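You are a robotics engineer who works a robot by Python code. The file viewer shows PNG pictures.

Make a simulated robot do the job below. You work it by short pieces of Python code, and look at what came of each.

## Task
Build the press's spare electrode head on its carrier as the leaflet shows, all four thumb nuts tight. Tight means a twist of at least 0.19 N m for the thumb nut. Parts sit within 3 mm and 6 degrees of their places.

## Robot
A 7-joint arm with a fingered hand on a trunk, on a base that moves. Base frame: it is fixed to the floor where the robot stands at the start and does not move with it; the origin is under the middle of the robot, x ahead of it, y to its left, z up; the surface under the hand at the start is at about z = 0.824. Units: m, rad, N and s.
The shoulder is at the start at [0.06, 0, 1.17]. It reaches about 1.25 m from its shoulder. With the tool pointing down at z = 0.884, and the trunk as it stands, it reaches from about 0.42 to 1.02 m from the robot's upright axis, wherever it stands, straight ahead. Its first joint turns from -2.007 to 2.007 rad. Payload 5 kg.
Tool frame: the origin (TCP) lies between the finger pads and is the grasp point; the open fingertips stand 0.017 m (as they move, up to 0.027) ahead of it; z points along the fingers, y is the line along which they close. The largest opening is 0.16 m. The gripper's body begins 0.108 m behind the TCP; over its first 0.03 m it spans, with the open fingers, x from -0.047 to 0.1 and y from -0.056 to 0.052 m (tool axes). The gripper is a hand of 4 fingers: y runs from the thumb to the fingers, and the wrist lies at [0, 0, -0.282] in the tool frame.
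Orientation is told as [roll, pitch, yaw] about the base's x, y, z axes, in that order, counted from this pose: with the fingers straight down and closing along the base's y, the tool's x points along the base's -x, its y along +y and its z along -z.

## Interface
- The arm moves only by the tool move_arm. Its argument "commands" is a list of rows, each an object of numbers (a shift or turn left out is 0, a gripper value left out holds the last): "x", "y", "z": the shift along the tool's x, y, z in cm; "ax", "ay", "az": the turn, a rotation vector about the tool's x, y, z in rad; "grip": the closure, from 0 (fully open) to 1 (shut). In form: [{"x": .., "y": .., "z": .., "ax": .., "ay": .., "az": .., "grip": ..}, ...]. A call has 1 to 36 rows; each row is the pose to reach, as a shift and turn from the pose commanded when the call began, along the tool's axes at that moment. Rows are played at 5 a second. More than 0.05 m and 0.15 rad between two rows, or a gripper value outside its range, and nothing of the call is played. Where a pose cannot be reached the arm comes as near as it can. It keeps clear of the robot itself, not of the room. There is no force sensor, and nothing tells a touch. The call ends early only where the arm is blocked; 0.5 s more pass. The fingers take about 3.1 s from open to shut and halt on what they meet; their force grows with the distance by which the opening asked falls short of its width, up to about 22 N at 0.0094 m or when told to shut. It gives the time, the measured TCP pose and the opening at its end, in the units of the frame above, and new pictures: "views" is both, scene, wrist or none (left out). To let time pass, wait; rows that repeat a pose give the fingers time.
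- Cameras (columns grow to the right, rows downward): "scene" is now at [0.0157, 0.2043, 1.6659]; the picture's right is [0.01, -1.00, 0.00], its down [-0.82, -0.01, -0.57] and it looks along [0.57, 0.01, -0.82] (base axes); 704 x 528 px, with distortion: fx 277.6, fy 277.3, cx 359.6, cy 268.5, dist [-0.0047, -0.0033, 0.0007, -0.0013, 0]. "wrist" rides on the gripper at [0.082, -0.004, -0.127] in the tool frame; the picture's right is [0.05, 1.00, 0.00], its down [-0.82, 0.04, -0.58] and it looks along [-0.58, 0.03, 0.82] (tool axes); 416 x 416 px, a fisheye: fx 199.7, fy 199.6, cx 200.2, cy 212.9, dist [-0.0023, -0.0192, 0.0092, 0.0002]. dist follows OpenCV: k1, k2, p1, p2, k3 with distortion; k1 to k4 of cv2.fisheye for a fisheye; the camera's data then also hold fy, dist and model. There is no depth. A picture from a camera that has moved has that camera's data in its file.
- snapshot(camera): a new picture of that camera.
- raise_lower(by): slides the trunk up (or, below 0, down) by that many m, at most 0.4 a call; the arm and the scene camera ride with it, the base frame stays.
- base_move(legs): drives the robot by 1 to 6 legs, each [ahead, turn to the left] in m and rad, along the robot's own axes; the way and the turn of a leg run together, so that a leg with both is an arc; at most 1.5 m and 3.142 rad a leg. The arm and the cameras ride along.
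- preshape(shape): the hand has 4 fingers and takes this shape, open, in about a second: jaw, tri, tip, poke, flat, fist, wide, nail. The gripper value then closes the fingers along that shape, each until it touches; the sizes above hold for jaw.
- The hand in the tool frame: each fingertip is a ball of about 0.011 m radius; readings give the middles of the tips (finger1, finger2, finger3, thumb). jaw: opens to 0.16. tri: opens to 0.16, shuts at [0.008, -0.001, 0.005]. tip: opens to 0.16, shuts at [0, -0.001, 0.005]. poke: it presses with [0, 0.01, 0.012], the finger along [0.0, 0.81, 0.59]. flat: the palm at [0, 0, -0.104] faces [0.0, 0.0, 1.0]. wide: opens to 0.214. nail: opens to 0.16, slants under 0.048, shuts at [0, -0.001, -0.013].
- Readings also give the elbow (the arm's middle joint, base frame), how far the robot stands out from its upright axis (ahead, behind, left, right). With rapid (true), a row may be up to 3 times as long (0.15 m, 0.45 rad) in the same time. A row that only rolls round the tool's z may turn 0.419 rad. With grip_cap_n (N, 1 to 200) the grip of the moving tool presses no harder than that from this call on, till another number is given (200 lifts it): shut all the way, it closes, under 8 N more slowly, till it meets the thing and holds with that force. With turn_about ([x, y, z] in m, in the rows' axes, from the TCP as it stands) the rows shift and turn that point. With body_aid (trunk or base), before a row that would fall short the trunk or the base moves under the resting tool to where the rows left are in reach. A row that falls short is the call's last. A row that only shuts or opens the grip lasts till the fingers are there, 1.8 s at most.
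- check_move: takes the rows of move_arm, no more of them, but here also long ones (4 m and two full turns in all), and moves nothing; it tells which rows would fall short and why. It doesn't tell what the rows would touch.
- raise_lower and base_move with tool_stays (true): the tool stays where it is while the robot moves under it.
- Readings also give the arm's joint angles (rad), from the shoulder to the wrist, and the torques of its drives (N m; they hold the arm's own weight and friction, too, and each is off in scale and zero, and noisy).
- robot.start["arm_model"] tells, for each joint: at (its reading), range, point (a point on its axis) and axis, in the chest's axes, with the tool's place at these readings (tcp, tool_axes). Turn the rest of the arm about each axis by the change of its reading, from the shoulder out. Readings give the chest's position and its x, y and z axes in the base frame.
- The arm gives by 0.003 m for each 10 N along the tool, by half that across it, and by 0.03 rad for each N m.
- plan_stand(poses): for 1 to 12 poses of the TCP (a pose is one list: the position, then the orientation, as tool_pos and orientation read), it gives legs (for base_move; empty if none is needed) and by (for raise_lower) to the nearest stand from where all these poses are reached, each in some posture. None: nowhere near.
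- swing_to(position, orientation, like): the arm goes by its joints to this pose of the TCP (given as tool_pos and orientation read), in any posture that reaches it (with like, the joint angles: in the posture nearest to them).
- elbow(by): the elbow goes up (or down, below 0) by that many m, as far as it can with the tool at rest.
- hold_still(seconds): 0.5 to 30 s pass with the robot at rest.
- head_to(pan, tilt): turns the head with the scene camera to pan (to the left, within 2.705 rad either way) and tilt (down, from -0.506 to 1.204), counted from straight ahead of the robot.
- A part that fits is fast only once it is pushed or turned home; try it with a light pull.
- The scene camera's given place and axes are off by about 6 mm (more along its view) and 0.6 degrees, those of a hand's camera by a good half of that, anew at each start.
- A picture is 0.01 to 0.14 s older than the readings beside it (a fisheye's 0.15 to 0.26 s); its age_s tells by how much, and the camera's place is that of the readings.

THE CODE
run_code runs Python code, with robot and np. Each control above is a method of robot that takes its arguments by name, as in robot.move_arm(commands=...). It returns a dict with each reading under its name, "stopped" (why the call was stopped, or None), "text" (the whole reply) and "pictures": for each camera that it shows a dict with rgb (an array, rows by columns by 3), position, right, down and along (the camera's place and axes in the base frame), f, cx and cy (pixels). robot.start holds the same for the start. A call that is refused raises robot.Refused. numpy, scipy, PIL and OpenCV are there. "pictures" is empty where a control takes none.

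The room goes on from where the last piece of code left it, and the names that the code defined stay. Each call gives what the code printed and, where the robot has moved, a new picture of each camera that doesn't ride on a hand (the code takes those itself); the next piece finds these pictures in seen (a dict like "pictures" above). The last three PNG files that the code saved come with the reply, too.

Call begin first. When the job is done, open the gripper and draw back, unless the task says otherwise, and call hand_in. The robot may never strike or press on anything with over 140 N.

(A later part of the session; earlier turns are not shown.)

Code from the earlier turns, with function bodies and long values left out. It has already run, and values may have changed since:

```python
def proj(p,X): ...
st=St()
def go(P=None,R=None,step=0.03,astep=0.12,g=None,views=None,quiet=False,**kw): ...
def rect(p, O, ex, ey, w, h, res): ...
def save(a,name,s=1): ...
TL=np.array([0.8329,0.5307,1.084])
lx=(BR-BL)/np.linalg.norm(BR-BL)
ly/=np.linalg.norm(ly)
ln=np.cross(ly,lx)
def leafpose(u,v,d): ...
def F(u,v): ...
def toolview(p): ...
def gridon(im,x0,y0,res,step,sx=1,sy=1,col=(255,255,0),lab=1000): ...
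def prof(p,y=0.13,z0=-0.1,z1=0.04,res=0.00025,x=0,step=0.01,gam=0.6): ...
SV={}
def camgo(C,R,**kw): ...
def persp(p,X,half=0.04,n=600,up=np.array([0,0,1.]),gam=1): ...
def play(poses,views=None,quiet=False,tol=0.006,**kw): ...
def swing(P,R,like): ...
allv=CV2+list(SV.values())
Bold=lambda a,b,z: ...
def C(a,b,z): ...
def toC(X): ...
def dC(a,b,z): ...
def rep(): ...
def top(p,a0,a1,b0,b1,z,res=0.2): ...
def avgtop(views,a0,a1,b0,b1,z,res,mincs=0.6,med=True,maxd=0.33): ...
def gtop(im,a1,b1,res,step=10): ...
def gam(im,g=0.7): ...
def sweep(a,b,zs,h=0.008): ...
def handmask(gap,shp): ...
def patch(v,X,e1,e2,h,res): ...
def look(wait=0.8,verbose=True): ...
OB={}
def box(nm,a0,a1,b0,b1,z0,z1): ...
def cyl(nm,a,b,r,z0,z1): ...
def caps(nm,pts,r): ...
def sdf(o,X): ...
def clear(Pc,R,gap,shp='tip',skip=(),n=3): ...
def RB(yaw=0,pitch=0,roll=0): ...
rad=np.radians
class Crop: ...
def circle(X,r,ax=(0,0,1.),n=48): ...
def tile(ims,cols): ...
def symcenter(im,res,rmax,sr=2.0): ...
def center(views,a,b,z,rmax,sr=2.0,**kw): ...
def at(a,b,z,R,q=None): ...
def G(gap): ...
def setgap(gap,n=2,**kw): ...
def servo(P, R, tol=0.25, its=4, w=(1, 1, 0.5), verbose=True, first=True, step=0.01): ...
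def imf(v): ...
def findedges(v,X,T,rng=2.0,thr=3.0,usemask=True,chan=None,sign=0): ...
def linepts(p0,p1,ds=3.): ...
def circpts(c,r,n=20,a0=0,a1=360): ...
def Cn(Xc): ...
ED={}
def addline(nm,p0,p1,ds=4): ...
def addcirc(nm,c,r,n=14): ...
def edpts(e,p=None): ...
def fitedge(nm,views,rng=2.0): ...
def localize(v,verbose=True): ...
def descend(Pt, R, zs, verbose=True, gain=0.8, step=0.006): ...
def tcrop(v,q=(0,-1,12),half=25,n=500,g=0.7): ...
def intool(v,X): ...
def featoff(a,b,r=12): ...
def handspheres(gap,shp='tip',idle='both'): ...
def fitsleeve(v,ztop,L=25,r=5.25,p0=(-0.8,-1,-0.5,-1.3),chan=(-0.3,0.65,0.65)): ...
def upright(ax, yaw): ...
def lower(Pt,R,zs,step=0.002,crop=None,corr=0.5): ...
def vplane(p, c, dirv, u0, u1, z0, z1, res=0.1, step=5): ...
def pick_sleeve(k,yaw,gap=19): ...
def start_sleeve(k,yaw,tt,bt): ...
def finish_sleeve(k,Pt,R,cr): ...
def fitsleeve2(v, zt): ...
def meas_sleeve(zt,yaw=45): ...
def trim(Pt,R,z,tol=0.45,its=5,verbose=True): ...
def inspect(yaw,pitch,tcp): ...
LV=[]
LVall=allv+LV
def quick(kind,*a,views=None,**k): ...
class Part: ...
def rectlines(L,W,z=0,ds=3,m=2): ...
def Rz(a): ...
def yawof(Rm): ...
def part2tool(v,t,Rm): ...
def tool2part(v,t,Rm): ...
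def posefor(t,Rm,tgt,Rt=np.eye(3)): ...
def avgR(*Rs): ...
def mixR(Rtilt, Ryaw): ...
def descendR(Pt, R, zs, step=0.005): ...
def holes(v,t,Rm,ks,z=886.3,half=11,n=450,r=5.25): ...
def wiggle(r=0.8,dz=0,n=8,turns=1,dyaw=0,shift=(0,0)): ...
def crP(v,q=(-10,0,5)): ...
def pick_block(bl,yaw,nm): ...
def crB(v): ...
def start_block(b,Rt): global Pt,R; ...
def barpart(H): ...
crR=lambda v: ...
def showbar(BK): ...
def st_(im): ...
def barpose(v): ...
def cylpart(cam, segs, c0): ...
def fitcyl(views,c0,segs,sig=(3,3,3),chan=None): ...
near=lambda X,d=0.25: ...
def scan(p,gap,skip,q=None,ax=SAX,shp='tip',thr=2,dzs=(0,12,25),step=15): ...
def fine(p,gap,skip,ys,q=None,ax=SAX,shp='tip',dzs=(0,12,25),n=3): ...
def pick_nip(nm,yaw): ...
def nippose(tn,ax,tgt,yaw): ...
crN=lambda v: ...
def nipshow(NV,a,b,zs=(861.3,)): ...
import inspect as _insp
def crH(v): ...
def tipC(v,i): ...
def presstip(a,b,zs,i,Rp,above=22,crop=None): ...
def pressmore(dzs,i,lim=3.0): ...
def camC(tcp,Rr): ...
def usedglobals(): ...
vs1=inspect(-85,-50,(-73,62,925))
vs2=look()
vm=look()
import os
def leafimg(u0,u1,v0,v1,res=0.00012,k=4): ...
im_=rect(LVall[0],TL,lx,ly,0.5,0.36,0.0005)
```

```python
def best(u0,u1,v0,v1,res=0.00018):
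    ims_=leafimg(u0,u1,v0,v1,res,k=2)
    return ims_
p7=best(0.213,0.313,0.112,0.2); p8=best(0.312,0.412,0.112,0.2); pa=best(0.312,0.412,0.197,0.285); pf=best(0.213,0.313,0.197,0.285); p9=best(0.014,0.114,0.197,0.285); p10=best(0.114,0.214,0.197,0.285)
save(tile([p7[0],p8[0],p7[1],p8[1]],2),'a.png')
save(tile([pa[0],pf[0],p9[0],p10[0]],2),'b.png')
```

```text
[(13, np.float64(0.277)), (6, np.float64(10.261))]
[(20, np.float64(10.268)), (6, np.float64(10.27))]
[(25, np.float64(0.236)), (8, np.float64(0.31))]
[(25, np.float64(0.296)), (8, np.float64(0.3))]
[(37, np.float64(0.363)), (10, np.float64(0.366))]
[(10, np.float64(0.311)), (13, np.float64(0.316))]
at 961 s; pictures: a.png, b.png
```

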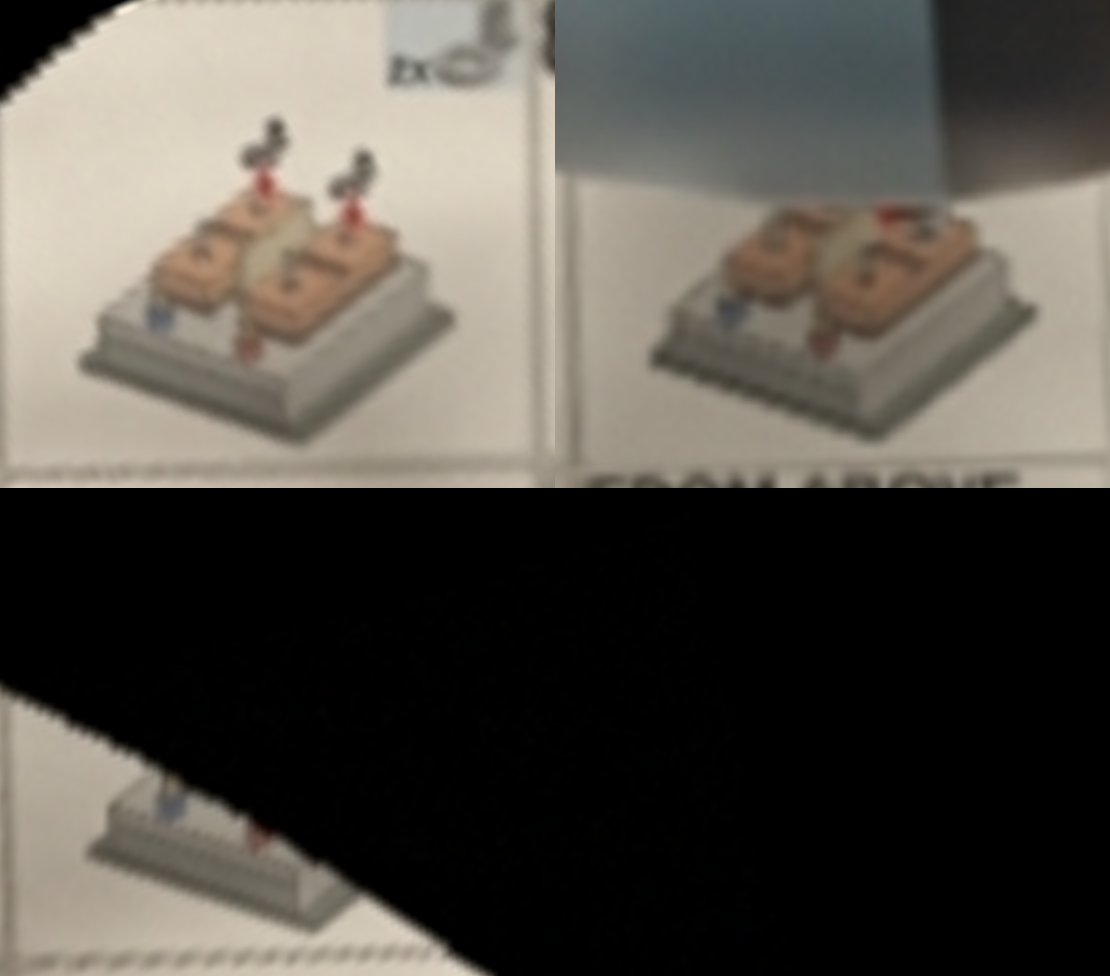

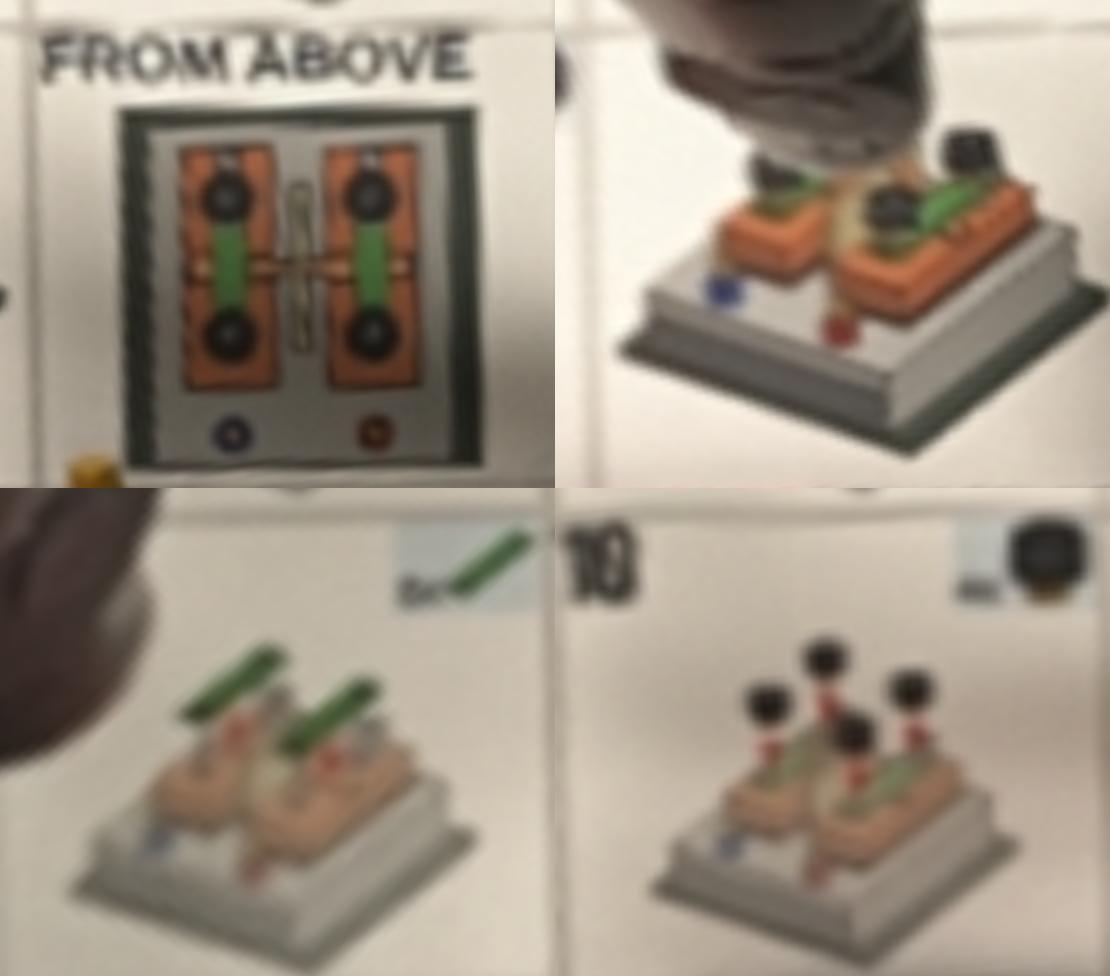

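```python
print(OB['lug0'],OB['lug1'],OB['nut0'],OB['lenses'],OB['screws'])
for k_ in ('redh','blueh'): print(k_,OB[k_])
print(ED['lugo0'],ED['lugo1'])
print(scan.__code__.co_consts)
print('lug0'); scan((-37,-196,840.5),8,('lug0',))
print('lug1'); scan((158,-214,840.5),8,('lug1',))
print('RL'); scan((47.5,31,897.7),8,())
print('RR'); scan((47.5,-31,897.7),8,())
```

```text
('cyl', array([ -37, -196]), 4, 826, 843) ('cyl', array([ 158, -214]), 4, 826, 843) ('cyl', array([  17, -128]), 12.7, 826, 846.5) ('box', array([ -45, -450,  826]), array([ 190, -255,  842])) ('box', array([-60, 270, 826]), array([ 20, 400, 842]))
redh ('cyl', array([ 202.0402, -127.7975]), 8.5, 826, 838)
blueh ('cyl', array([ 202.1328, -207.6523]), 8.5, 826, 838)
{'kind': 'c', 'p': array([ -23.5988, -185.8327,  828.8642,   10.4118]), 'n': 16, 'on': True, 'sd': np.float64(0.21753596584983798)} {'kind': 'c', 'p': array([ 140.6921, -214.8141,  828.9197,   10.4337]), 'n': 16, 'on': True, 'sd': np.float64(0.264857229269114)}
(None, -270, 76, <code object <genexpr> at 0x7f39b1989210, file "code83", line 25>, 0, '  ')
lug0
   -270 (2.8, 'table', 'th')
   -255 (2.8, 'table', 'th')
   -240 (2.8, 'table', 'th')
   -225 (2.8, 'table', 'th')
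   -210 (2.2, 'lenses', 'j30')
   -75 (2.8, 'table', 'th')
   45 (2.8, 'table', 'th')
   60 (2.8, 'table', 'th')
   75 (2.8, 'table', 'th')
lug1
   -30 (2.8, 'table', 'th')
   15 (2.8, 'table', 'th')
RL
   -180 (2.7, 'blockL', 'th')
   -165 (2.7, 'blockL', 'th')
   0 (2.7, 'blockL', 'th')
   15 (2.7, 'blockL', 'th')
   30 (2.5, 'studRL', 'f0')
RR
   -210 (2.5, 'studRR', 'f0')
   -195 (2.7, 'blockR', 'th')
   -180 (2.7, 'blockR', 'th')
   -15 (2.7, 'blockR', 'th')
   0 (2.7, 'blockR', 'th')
at 961 s; pictures: none, as the robot has not moved
```

```python
print('lug0'); fine((-37,-196,840.5),8,('lug0','table'),range(-200,-100,10),n=2)
fine((-37,-196,840.5),8,('lug0','table'),range(10,80,10),n=2)
print('lug1'); fine((158,-214,840.5),8,('lug1','table'),range(-40,45,10),n=3)
fine((158,-214,840.5),8,('lug1','table'),range(-210,-140,10),n=3)
print('RL'); fine((47.5,31,897.7),8,('blockL',),range(-30,35,10),n=3)
print('RR'); fine((47.5,-31,897.7),8,('blockR',),range(-30,35,10),n=3)
```

```text
lug0
   -200 [(-5.6, 'lenses', 'j30'), (10.6, 'e0', 'th')]
   -190 [(-5.6, 'lenses', 'j30'), (4.8, 'e0', 'th')]
   -180 [(-5.6, 'lenses', 'j30'), (0.3, 'e0', 'th')]
   -170 [(-5.6, 'e0t', 'th'), (-5.6, 'lenses', 'j30')]
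   -160 [(-8.9, 'e0t', 'th'), (-5.6, 'lenses', 'j-30')]
   -150 [(-5.6, 'lenses', 'j-30'), (-5.5, 'e0t', 'th')]
   -140 [(-5.6, 'lenses', 'j-30'), (0.9, 'e0t', 'th')]
   -130 [(-5.6, 'lenses', 'j-30'), (8.0, 'e0t', 'th')]
   -120 [(-5.6, 'lenses', 'j-30'), (12.4, 'nut1', 'j30')]
   -110 [(-5.6, 'lenses', 'j-30'), (4.5, 'nut1', 'j30')]
   10 [(-2.2, 'e0t', 'f0'), (-1.4, 'carrier', 'i-30')]
   20 [(-4.4, 'e0t', 'f0'), (-1.2, 'carrier', 'i-30')]
   30 [(-2.1, 'e0t', 'f0'), (1.6, 'carrier', 'i-30')]
   40 [(3.1, 'e0t', 'f0'), (9.3, 'carrier', 'i-30')]
   50 [(9.4, 'e0t', 'f0'), (15.9, 'e0', 'f0')]
   60 [(15.9, 'e0t', 'f0'), (21.8, 'e0', 'f0')]
   70 [(22.3, 'e0t', 'f0'), (23.1, 'nut1', 'th')]
lug1
   -40 [(-2.9, 'leaflet', 'i-30'), (-1.6, 'redh', 'j30'), (7.6, 'nut3', 'f0')]
   -30 [(6.0, 'nut3', 'f0'), (8.1, 'redh', 'j30'), (8.8, 'leaflet', 'j-30')]
   -20 [(2.5, 'redh', 'j-30'), (5.9, 'nut3', 'f0'), (8.3, 'lenses', 'th')]
   -10 [(-1.6, 'redh', 'j-30'), (5.0, 'nut2', 'j30'), (7.2, 'nut3', 'f0')]
   0 [(0.6, 'redh', 'j-30'), (3.8, 'nut2', 'j30'), (7.1, 'lenses', 'th')]
   10 [(7.4, 'lenses', 'th'), (9.2, 'nut2', 'j30'), (13.7, 'nut3', 'f0')]
   20 [(0.6, 'e1t', 'j30'), (7.3, 'e1', 'j30'), (8.3, 'lenses', 'th')]
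   30 [(-12.0, 'e1t', 'j30'), (-7.1, 'e1', 'j30'), (3.8, 'nut2', 'j-30')]
   40 [(-7.7, 'e1', 'j30'), (-5.1, 'e1t', 'j30'), (5.0, 'nut2', 'j-30')]
   -210 [(-5.6, 'lenses', 'j-30'), (6.2, 'nut3', 'th'), (16.7, 'blueh', 'th')]
   -200 [(-5.6, 'lenses', 'j-30'), (6.1, 'nut3', 'th'), (19.7, 'blueh', 'th')]
   -190 [(-5.6, 'lenses', 'j-30'), (7.3, 'nut3', 'th'), (21.3, 'nut2', 'th')]
   -180 [(-5.6, 'lenses', 'j-30'), (9.8, 'nut3', 'th'), (18.4, 'nut2', 'th')]
   -170 [(-5.6, 'lenses', 'j-30'), (13.3, 'nut3', 'th'), (16.8, 'nut2', 'th')]
   -160 [(-5.6, 'lenses', 'j-30'), (16.9, 'nut2', 'th'), (17.4, 'nut3', 'th')]
   -150 [(-5.6, 'lenses', 'j-30'), (8.4, 'leaflet', 'j30'), (18.4, 'nut2', 'th')]
RL
   -30 [(0.2, 'barrier', 'th'), (2.0, 'studRL', 'th'), (4.3, 'slRL', 'th')]
   -20 [(-0.1, 'barrier', 'th'), (4.4, 'studRL', 'th'), (6.1, 'slRL', 'th')]
   -10 [(1.2, 'barrier', 'th'), (6.7, 'studRL', 'th'), (7.9, 'slRL', 'th')]
   0 [(3.8, 'barrier', 'th'), (8.8, 'studRL', 'th'), (9.7, 'slRL', 'th')]
   10 [(7.0, 'barrier', 'th'), (7.2, 'studRL', 'f0'), (8.7, 'slRL', 'f0')]
   20 [(4.9, 'studRL', 'f0'), (6.9, 'slRL', 'f0'), (10.3, 'barrier', 'th')]
   30 [(2.5, 'studRL', 'f0'), (5.2, 'slRL', 'f0'), (13.7, 'barrier', 'th')]
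RR
   -30 [(2.0, 'studRR', 'th'), (4.3, 'slRR', 'th'), (14.3, 'barrier', 'f0')]
   -20 [(4.4, 'studRR', 'th'), (6.1, 'slRR', 'th'), (11.0, 'barrier', 'f0')]
   -10 [(6.7, 'studRR', 'th'), (7.6, 'barrier', 'f0'), (7.9, 'slRR', 'th')]
   0 [(4.4, 'barrier', 'f0'), (8.8, 'studRR', 'th'), (9.7, 'slRR', 'th')]
   10 [(1.6, 'barrier', 'f0'), (7.2, 'studRR', 'f0'), (8.7, 'slRR', 'f0')]
   20 [(0.1, 'barrier', 'f0'), (4.9, 'studRR', 'f0'), (6.9, 'slRR', 'f0')]
   30 [(-8.4, 'studFL', 'j30'), (0.4, 'barrier', 'f0'), (2.5, 'studRR', 'f0')]
at 961 s; pictures: none, as the robot has not moved
```

```python
MV=[vm]
for (aa,bb,zz,yw_,pp) in [(30,-190,915,0,0),(-20,-200,905,-50,0),(-45,-205,905,-130,0),(60,-230,925,-150,0)]:
    Rr=RB(rad(yw_),rad(pp)); cl=clear(np.array([aa,bb,zz]),Rr,10,'tip',n=2); print(cl)
    go(C(aa,bb,zz),Rr,quiet=True); MV.append(look())
im_=avgtop(MV,-90,230,-340,-90,829,0.35)
save(gtop(im_,230,-90,0.35,20),'a.png')
save(tile([m_['rgb'] for m_ in MV[1:]],2),'b.png',1.5)
```

```text
[(34.4, 'blockR', 'j30'), (36.9, 'studFR', 'i30')]
loc n=5/222 TCP [  28.76 -191.39  914.59] sd [0.11 0.08 0.14] -cmd [-1.24 -1.39 -0.41] rot-cmd [-0.3 -1.1  1.9]
[(21.0, 'e1t', 'j-30'), (26.2, 'e1', 'j-30')]
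loc n=5/116 TCP [ -19.59 -200.36  904.86] sd [0.11 0.11 0.2 ] -cmd [ 0.41 -0.36 -0.14] rot-cmd [ 4.   2.5 -2.8]
[(37.9, 'e0t', 'th'), (46.5, 'lenses', 'j-30')]
loc n=3/140 TCP [ -42.38 -206.57  904.71] sd [0.12 0.11 0.16] -cmd [ 2.62 -1.57 -0.29] rot-cmd [ 3.8 -1.6 -3. ]
[(65.5, 'nut1', 'th'), (66.5, 'lenses', 'j-30')]
loc n=4/193 TCP [  60.51 -230.96  928.09] sd [0.13 0.11 0.2 ] -cmd [ 0.51 -0.96  3.09] rot-cmd [-2.1  0.4 -0.1]
at 971 s; pictures: scene, a.png, b.png
```

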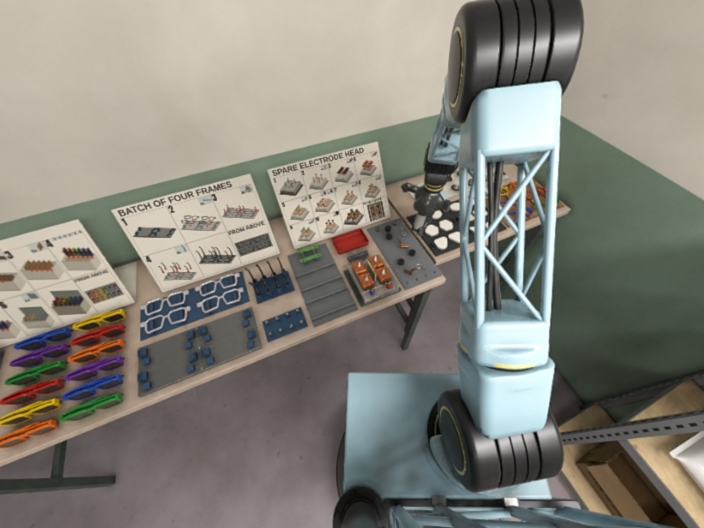

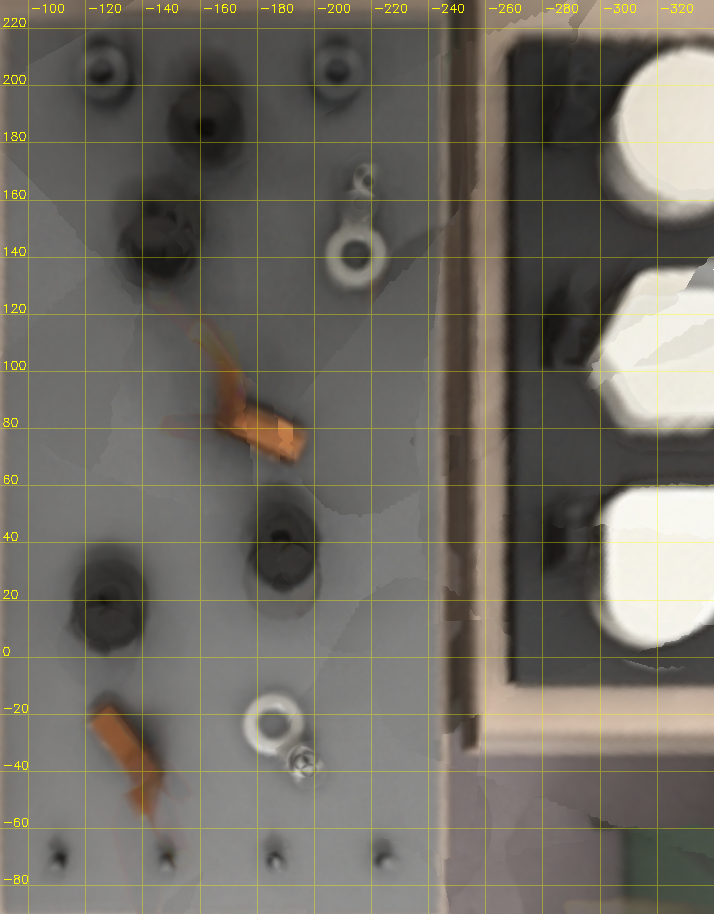

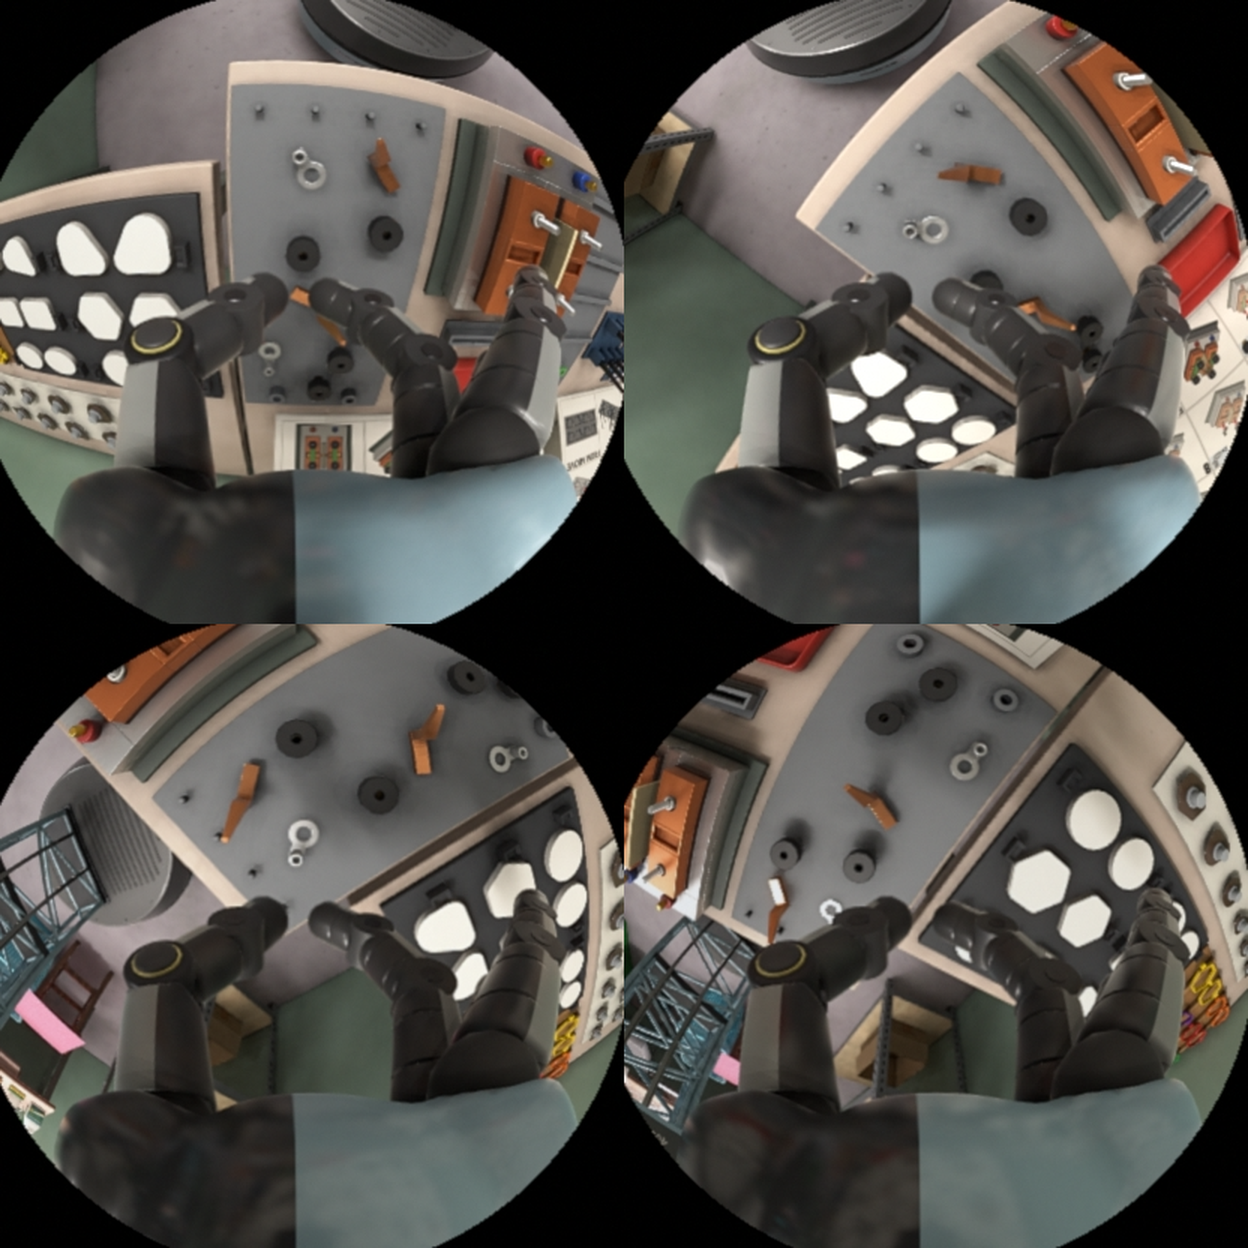

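```python
def showlug(views,ring,bar,zt=843,ri=5.3,half=22,n=400,cols=3):
    ims_=[]
    for v_ in views:
        c_=Crop(v_,C((ring[0]+bar[0])/2,(ring[1]+bar[1])/2,833),half,n,up=(0,0,1))
        c_.circ(C(ring[0],ring[1],829),10.42); c_.circ(C(ring[0],ring[1],829),ri); c_.circ(C(bar[0],bar[1],zt),4.2,col=(255,0,255))
        ims_.append(c_.im)
    return tile(ims_,cols)
def vis(views,a,b,z,k=6,maxrow=175):
    out_=[]
    for v_ in views:
        uv_=proj(v_,C(a,b,z)[None])[0]; d_=np.linalg.norm(C(a,b,z)-np.array(v_['position']))
        if 15<uv_[1]<maxrow and np.hypot(uv_[0]-200,uv_[1]-213)<195: out_.append((d_,v_))
    out_.sort(key=lambda t_:t_[0]); return [o_[1] for o_ in out_[:k]]
pool=list(allv)+list(SV)+MV
L0=vis(pool,-30,-190,833,9); L1=vis(pool,150,-214,833,9)
print([np.round(toC(v_['position'])) for v_ in L0])
save(showlug(L0,(-23.6,-185.8),(-37,-196)),'a.png')
save(showlug(L1,(140.7,-214.8),(158,-214)),'b.png')
```

```text
Traceback (most recent call last):
  File "code117", line 15, in <module>
    L0=vis(pool,-30,-190,833,9); L1=vis(pool,150,-214,833,9)
  File "code117", line 11, in vis
    uv_=proj(v_,C(a,b,z)[None])[0]; d_=np.linalg.norm(C(a,b,z)-np.array(v_['position']))
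        ~~~~^^^^^^^^^^^^^^^^^^^
  File "code2", line 12, in proj
    X=np.atleast_2d(np.array(X,float)); c=(X-p['position'])@camR(p)
                                             ~^^^^^^^^^^^^
TypeError: string indices must be integers, not 'str'
at 971 s; pictures: none, as the robot has not moved
```

```python
print(type(allv),type(SV),len(allv),len(SV))
pool=(list(allv.values()) if isinstance(allv,dict) else list(allv))+(list(SV.values()) if isinstance(SV,dict) else list(SV))+MV
seen_=set(); pool=[p_ for p_ in pool if not (id(p_) in seen_ or seen_.add(id(p_)))]
L0=vis(pool,-30,-190,833,9); L1=vis(pool,150,-214,833,9)
print([np.round(toC(v_['position'])) for v_ in L0])
save(showlug(L0,(-23.6,-185.8),(-37,-196)),'a.png')
save(showlug(L1,(140.7,-214.8),(158,-214)),'b.png')
```

```text
<class 'list'> <class 'dict'> 33 10
[array([-121., -168.,  932.]), array([-139., -158.,  945.]), array([   6., -142., 1037.]), array([ -75., -142., 1037.]), array([ -52., -196., 1047.]), array([ -52., -165., 1072.]), array([-102.,  -43., 1057.]), array([ -81., -126., 1113.]), array([ -47.,  -25., 1093.])]
at 971 s; pictures: a.png, b.png
```

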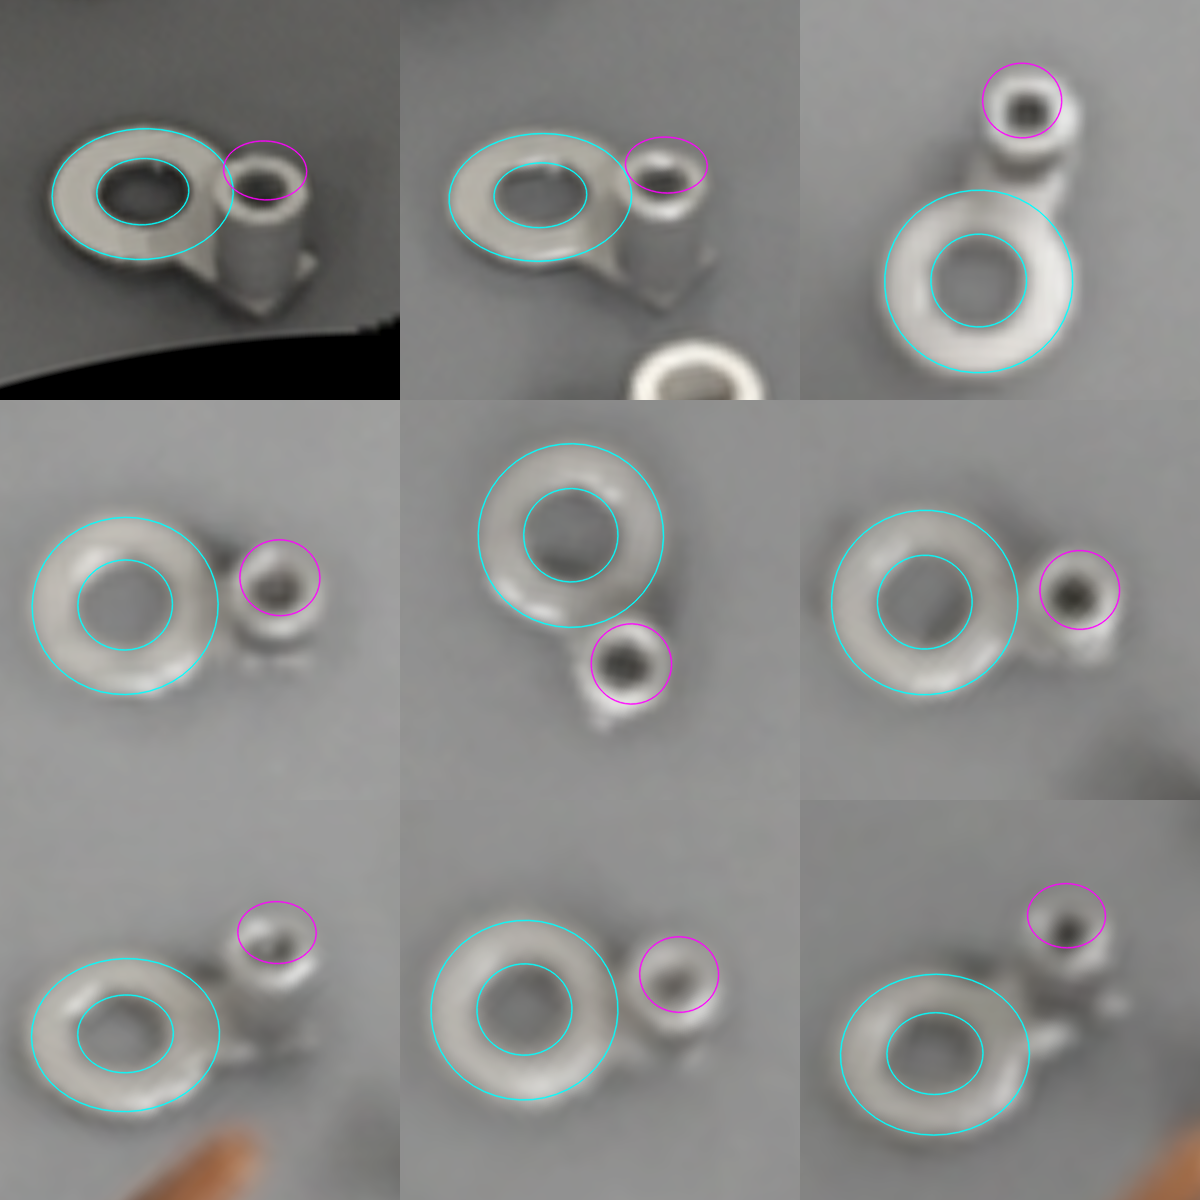

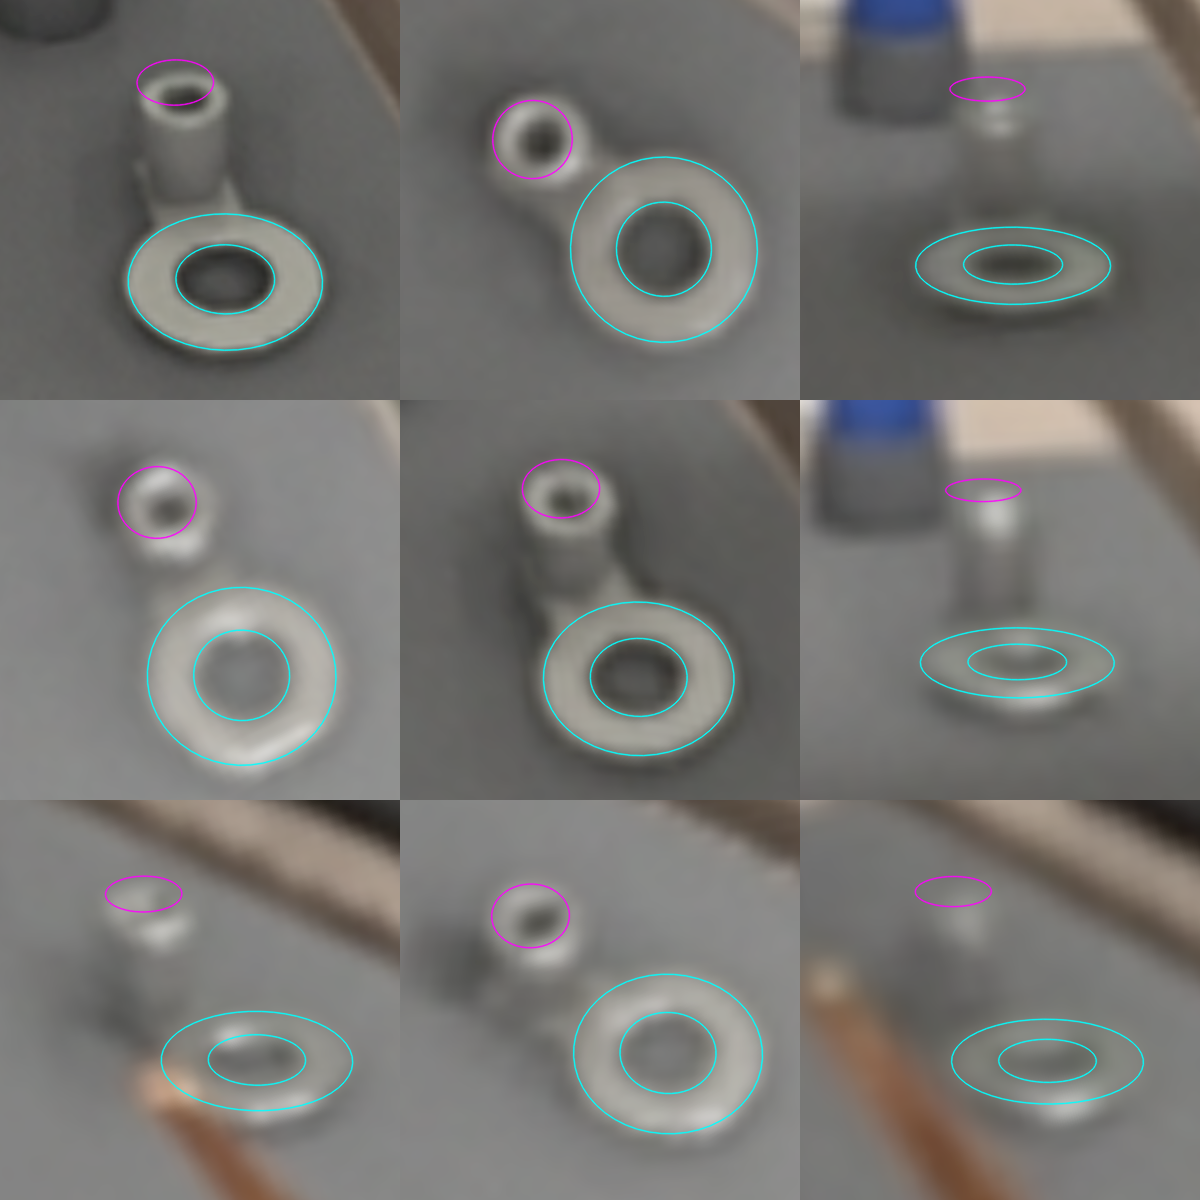

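```python
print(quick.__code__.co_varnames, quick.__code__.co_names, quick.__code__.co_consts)
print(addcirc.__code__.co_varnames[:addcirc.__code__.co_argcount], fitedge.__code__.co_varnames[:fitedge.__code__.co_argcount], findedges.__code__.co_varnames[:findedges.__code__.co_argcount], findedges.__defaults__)
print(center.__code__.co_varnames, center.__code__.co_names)
for args,vv in [((-36.5,-196,840.5,5.0),L0[:7]),((157.7,-214.7,840.5,5.0),[L1[i_] for i_ in (0,1,3,4,7)]),((-36.5,-196,840.5,2.5),L0[:7]),((157.7,-214.7,840.5,2.5),[L1[i_] for i_ in (0,1,3,4,7)]),((-23.6,-185.8,829,5.3),L0[:7]),((140.7,-214.8,829,5.3),[L1[i_] for i_ in (0,1,3,4,7)])]:
    try: print(quick('c',*args,views=vv))
    except Exception as ex_: print('err',ex_)
```

```text
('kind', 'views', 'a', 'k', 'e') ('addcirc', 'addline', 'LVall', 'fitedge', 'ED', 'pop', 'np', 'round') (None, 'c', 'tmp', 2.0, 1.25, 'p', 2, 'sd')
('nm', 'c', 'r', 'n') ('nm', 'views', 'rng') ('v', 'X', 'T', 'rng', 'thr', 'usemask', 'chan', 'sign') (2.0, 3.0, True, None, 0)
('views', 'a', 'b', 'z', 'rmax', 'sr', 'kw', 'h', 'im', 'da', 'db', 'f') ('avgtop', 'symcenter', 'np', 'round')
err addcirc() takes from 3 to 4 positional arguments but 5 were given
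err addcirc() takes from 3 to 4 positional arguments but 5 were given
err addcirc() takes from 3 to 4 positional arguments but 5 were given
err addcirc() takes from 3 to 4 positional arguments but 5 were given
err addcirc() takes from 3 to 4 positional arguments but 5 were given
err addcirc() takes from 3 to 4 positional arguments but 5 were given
at 971 s; pictures: none, as the robot has not moved
```

```python
L1b=[L1[i_] for i_ in (0,1,3,4,7)]
for cc,rr,vv in [((-36.5,-196,840.5),5.0,L0[:7]),((157.7,-214.7,840.5),5.0,L1b),((-36.5,-196,840.5),2.5,L0[:7]),((157.7,-214.7,840.5),2.5,L1b),((-23.6,-185.8,829),5.3,L0[:7]),((140.7,-214.8,829),5.3,L1b)]:
    try: print(quick('c',cc,rr,views=vv))
    except Exception as ex_: print('err',ex_)
PV=vis(pool,-70,-170,835,40)
PV=[p_ for p_ in PV if any(p_ is m_ for m_ in MV)]
ims_=[]
for v_ in MV[1:4]:
  for bb in (-149,-186):
    c_=Crop(v_,C(-70,bb,835),22,350,up=(0,0,1)); c_.cyl(C(-70,bb,826),C(-70,bb,840),2.5); ims_.append(c_.im)
save(tile(ims_,3),'a.png')
```

```text
(array([ -37.29, -195.34,  840.67,    4.85]), np.float64(0.18))
(array([ 157.34, -214.77,  841.  ,    4.85]), np.float64(0.18))
(array([ -37.19, -195.31,  840.49,    2.48]), np.float64(0.22))
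(array([ 157.3 , -214.74,  840.98,    2.33]), np.float64(0.19))
(array([ -23.42, -185.96,  828.72,    5.43]), np.float64(0.2))
(array([ 140.58, -214.64,  829.27,    5.29]), np.float64(0.15))
at 971 s; pictures: a.png
```

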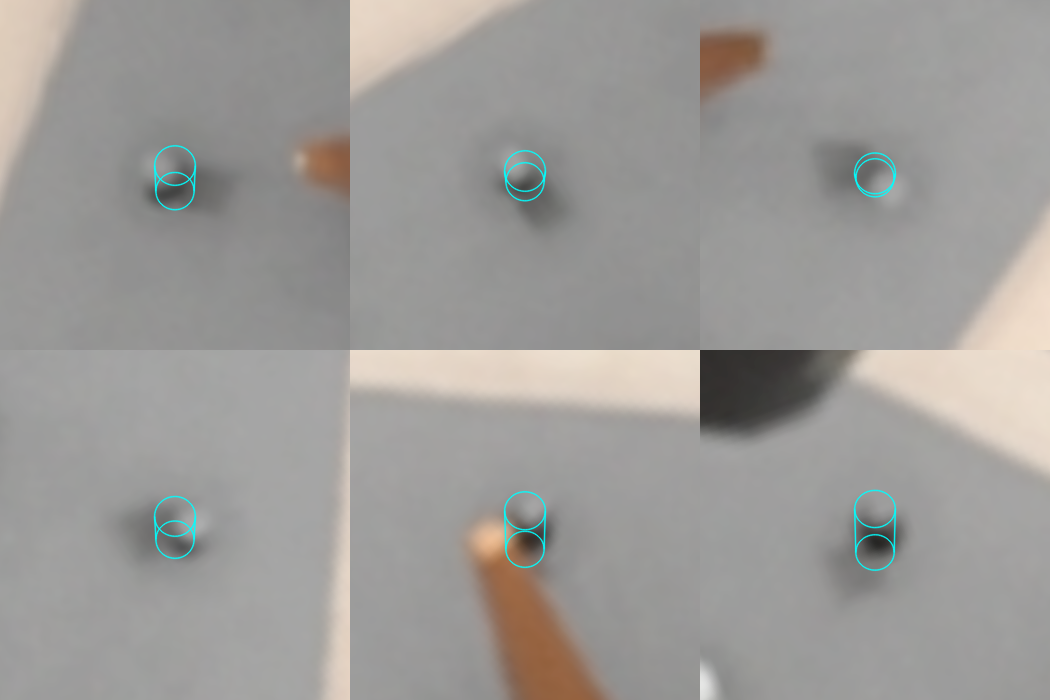

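```python
ims_=[]
for zz in (829,834,839,844):
    ims_.append(gtop(avgtop(MV[1:],0,70,-320,-260,zz,0.15,mincs=0.4,med=False),70,-260,0.15,10))
save(tile(ims_,4),'a.png')
ims_=[]
for v_ in MV[1:]+vis(pool[:-5],42,-288,835,4):
    c_=Crop(v_,C(42,-288,835),30,350,up=(0,0,1))
    c_.line(np.array([C(28,-278,840),C(56,-278,840),C(56,-298,840),C(28,-298,840)]),closed=True)
    c_.line(np.array([C(28,-278,826),C(56,-278,826),C(56,-298,826),C(28,-298,826)]),col=(255,0,255),closed=True)
    ims_.append(c_.im)
save(tile(ims_,4),'b.png')
```

```text
at 971 s; pictures: a.png, b.png
```

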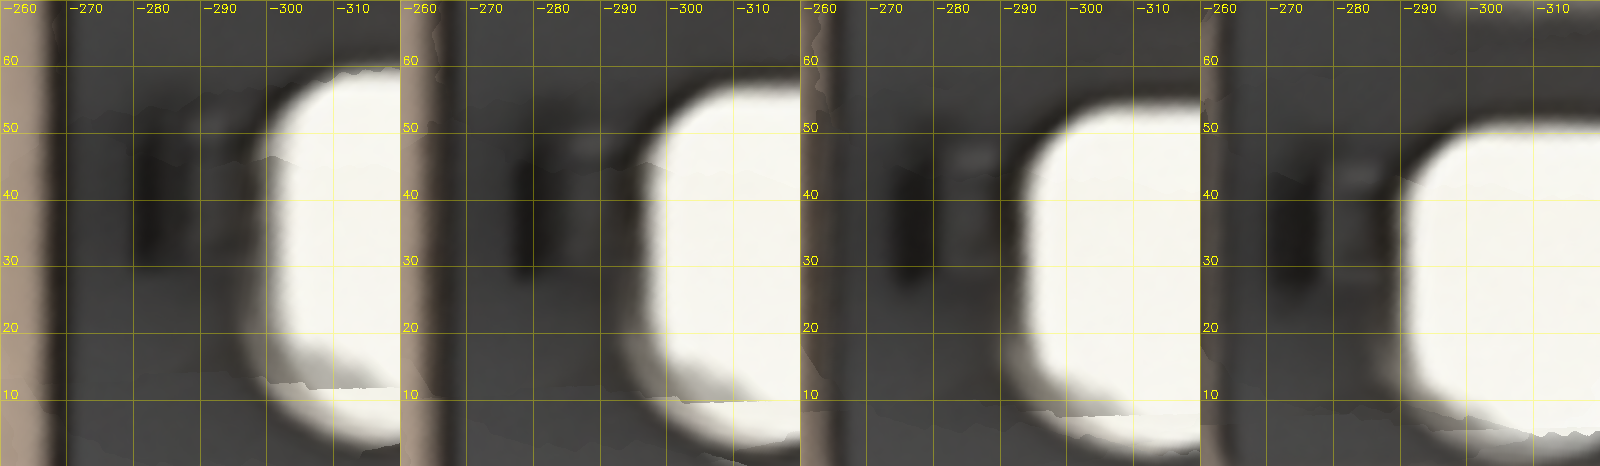

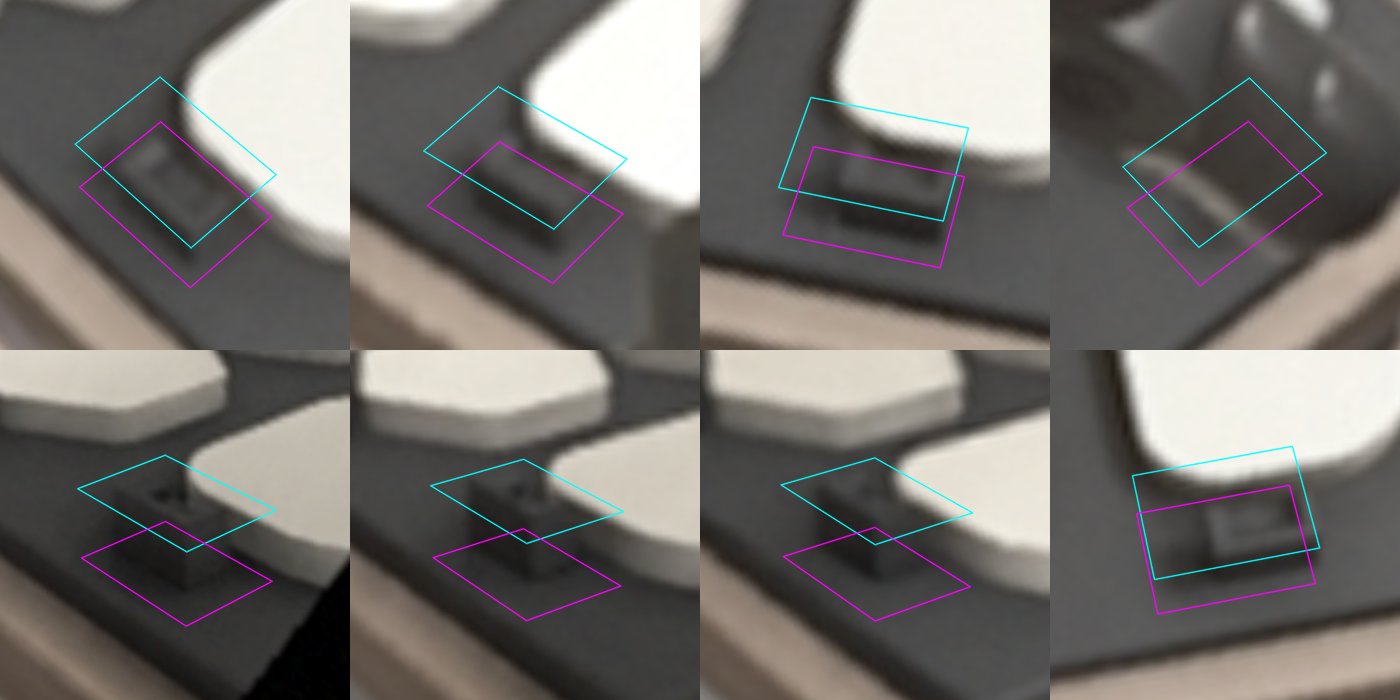

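```python
box('lenses',0,215,-450,-291,826,842)
for i_,(x0,x1) in enumerate([(27,49),(98,124),(178,206)]): box('lhold%d'%i_,x0,x1,-293,-279,826,841)
for i_,bb in enumerate((-111,-149,-186.3,-224)): cyl('pin%d'%i_,-70,bb,3,826,841)
cyl('lug0',-37.25,-195.3,5,826,841); cyl('lug1',157.3,-214.75,5,826,841)
cyl('nut0',17,-128,13.5,826,846.5)
AX7=np.array([0,-0.11,1.])
for gp_ in (6.5,17):
    print('lug0 gap',gp_); fine((-37.25,-195.3,838.6),gp_,('lug0','table'),range(-140,-115,5),ax=AX7,n=3)
for gp_ in (6.5,17):
    print('lug1 gap',gp_); fine((157.3,-214.75,838.6),gp_,('lug1','table'),range(-30,20,5),ax=AX7,n=3)
for gp_ in (6.5,12):
    print('RL',gp_); fine((46.7,31,895.8),gp_,('blockL',),range(5,30,5),n=3)
    print('RR',gp_); fine((46.7,-31,895.8),gp_,('blockR',),range(-25,5,5),n=3)
```

```text
lug0 gap 6.5
   -140 [(-2.7, 'lenses', 'j-30'), (0.2, 'e0t', 'th'), (6.1, 'pin2', 'th')]
   -135 [(-0.1, 'lenses', 'j-30'), (3.8, 'e0t', 'th'), (4.5, 'pin2', 'th')]
   -130 [(3.0, 'pin2', 'th'), (3.4, 'lenses', 'j-30'), (3.5, 'lhold0', 'j-30')]
   -125 [(-0.1, 'lhold0', 'j-30'), (1.6, 'pin2', 'th'), (7.2, 'lenses', 'j-30')]
   -120 [(0.4, 'pin2', 'th'), (2.4, 'lhold0', 'j-30'), (10.9, 'lenses', 'j-30')]
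lug0 gap 17
   -140 [(-2.7, 'lenses', 'j-30'), (-0.0, 'e0t', 'th'), (4.9, 'pin2', 'th')]
   -135 [(-0.1, 'lenses', 'j-30'), (2.9, 'pin2', 'th'), (4.0, 'e0t', 'th')]
   -130 [(0.8, 'pin2', 'th'), (3.4, 'lenses', 'j-30'), (3.5, 'lhold0', 'j-30')]
   -125 [(-1.1, 'pin2', 'th'), (-0.1, 'lhold0', 'j-30'), (7.2, 'lenses', 'j-30')]
   -120 [(-2.7, 'pin2', 'th'), (2.4, 'lhold0', 'j-30'), (10.9, 'lenses', 'j-30')]
lug1 gap 6.5
   -30 [(6.9, 'nut3', 'f0'), (8.9, 'redh', 'j30'), (10.3, 'leaflet', 'j-30')]
   -25 [(6.7, 'nut3', 'f0'), (9.7, 'redh', 'j-30'), (15.5, 'nut2', 'j30')]
   -20 [(3.0, 'redh', 'j-30'), (6.9, 'nut3', 'f0'), (10.8, 'nut2', 'j30')]
   -15 [(-0.7, 'redh', 'j-30'), (6.9, 'nut2', 'j30'), (7.4, 'nut3', 'f0')]
   -10 [(-0.7, 'redh', 'j-30'), (4.2, 'nut2', 'j30'), (8.3, 'nut3', 'f0')]
   -5 [(-0.7, 'redh', 'j-30'), (2.8, 'nut2', 'j30'), (9.5, 'nut3', 'f0')]
   0 [(1.5, 'redh', 'j-30'), (3.3, 'nut2', 'j30'), (11.0, 'nut3', 'f0')]
   5 [(5.6, 'nut2', 'j30'), (7.5, 'redh', 'j-30'), (12.7, 'nut3', 'f0')]
   10 [(9.2, 'nut2', 'j30'), (14.5, 'e1t', 'j30'), (14.7, 'nut3', 'f0')]
   15 [(6.9, 'e1t', 'j30'), (12.4, 'nut2', 'j-30'), (13.4, 'e1', 'j30')]
lug1 gap 17
   -30 [(4.1, 'nut3', 'f0'), (8.9, 'redh', 'j30'), (10.3, 'leaflet', 'j-30')]
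   -25 [(3.9, 'nut3', 'f0'), (9.7, 'redh', 'j-30'), (15.5, 'nut2', 'j30')]
   -20 [(3.0, 'redh', 'j-30'), (4.1, 'nut3', 'f0'), (10.8, 'nut2', 'j30')]
   -15 [(-0.7, 'redh', 'j-30'), (4.7, 'nut3', 'f0'), (6.9, 'nut2', 'j30')]
   -10 [(-0.7, 'redh', 'j-30'), (4.2, 'nut2', 'j30'), (5.7, 'nut3', 'f0')]
   -5 [(-0.7, 'redh', 'j-30'), (2.8, 'nut2', 'j30'), (7.1, 'nut3', 'f0')]
   0 [(1.5, 'redh', 'j-30'), (3.3, 'nut2', 'j30'), (8.9, 'nut3', 'f0')]
   5 [(5.6, 'nut2', 'j30'), (7.5, 'redh', 'j-30'), (10.9, 'nut3', 'f0')]
   10 [(9.2, 'nut2', 'j30'), (13.1, 'nut3', 'f0'), (14.5, 'e1t', 'j30')]
   15 [(6.9, 'e1t', 'j30'), (12.4, 'nut2', 'j-30'), (13.4, 'e1', 'j30')]
RL 6.5
   5 [(4.4, 'barrier', 'th'), (7.2, 'studRL', 'f0'), (7.6, 'slRL', 'f0')]
   10 [(6.0, 'barrier', 'th'), (6.2, 'studRL', 'f0'), (6.7, 'slRL', 'f0')]
   15 [(5.1, 'studRL', 'f0'), (5.9, 'slRL', 'f0'), (7.7, 'barrier', 'th')]
   20 [(4.0, 'studRL', 'f0'), (5.0, 'slRL', 'f0'), (9.4, 'barrier', 'th')]
   25 [(2.9, 'studRL', 'f0'), (4.1, 'slRL', 'f0'), (11.2, 'barrier', 'th')]
RR 6.5
   -25 [(2.4, 'studRR', 'th'), (3.4, 'slRR', 'th'), (11.8, 'barrier', 'f0')]
   -20 [(3.5, 'studRR', 'th'), (4.3, 'slRR', 'th'), (10.1, 'barrier', 'f0')]
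   -15 [(4.6, 'studRR', 'th'), (5.2, 'slRR', 'th'), (8.4, 'barrier', 'f0')]
   -10 [(5.7, 'studRR', 'th'), (6.1, 'slRR', 'th'), (6.6, 'barrier', 'f0')]
   -5 [(4.8, 'barrier', 'f0'), (6.7, 'studRR', 'th'), (6.9, 'slRR', 'th')]
   0 [(3.2, 'barrier', 'f0'), (7.7, 'studRR', 'th'), (7.8, 'slRR', 'th')]
RL 12
   5 [(3.4, 'barrier', 'th'), (9.0, 'studRL', 'f0'), (9.3, 'slRL', 'f0')]
   10 [(5.3, 'barrier', 'th'), (7.9, 'studRL', 'f0'), (8.3, 'slRL', 'f0')]
   15 [(6.7, 'studRL', 'f0'), (7.3, 'barrier', 'th'), (7.3, 'slRL', 'f0')]
   20 [(5.5, 'studRL', 'f0'), (6.3, 'slRL', 'f0'), (9.1, 'barrier', 'th')]
   25 [(4.3, 'studRL', 'f0'), (5.3, 'slRL', 'f0'), (11.0, 'barrier', 'th')]
RR 12
   -25 [(3.8, 'studRR', 'th'), (4.4, 'slRR', 'th'), (11.8, 'barrier', 'f0')]
   -20 [(5.0, 'studRR', 'th'), (5.4, 'slRR', 'th'), (9.9, 'barrier', 'f0')]
   -15 [(6.2, 'studRR', 'th'), (6.4, 'slRR', 'th'), (7.9, 'barrier', 'f0')]
   -10 [(6.0, 'barrier', 'f0'), (7.4, 'slRR', 'th'), (7.4, 'studRR', 'th')]
   -5 [(4.2, 'barrier', 'f0'), (8.4, 'slRR', 'th'), (8.5, 'studRR', 'th')]
   0 [(2.3, 'barrier', 'f0'), (9.4, 'slRR', 'th'), (9.6, 'studRR', 'th')]
at 971 s; pictures: none, as the robot has not moved
```

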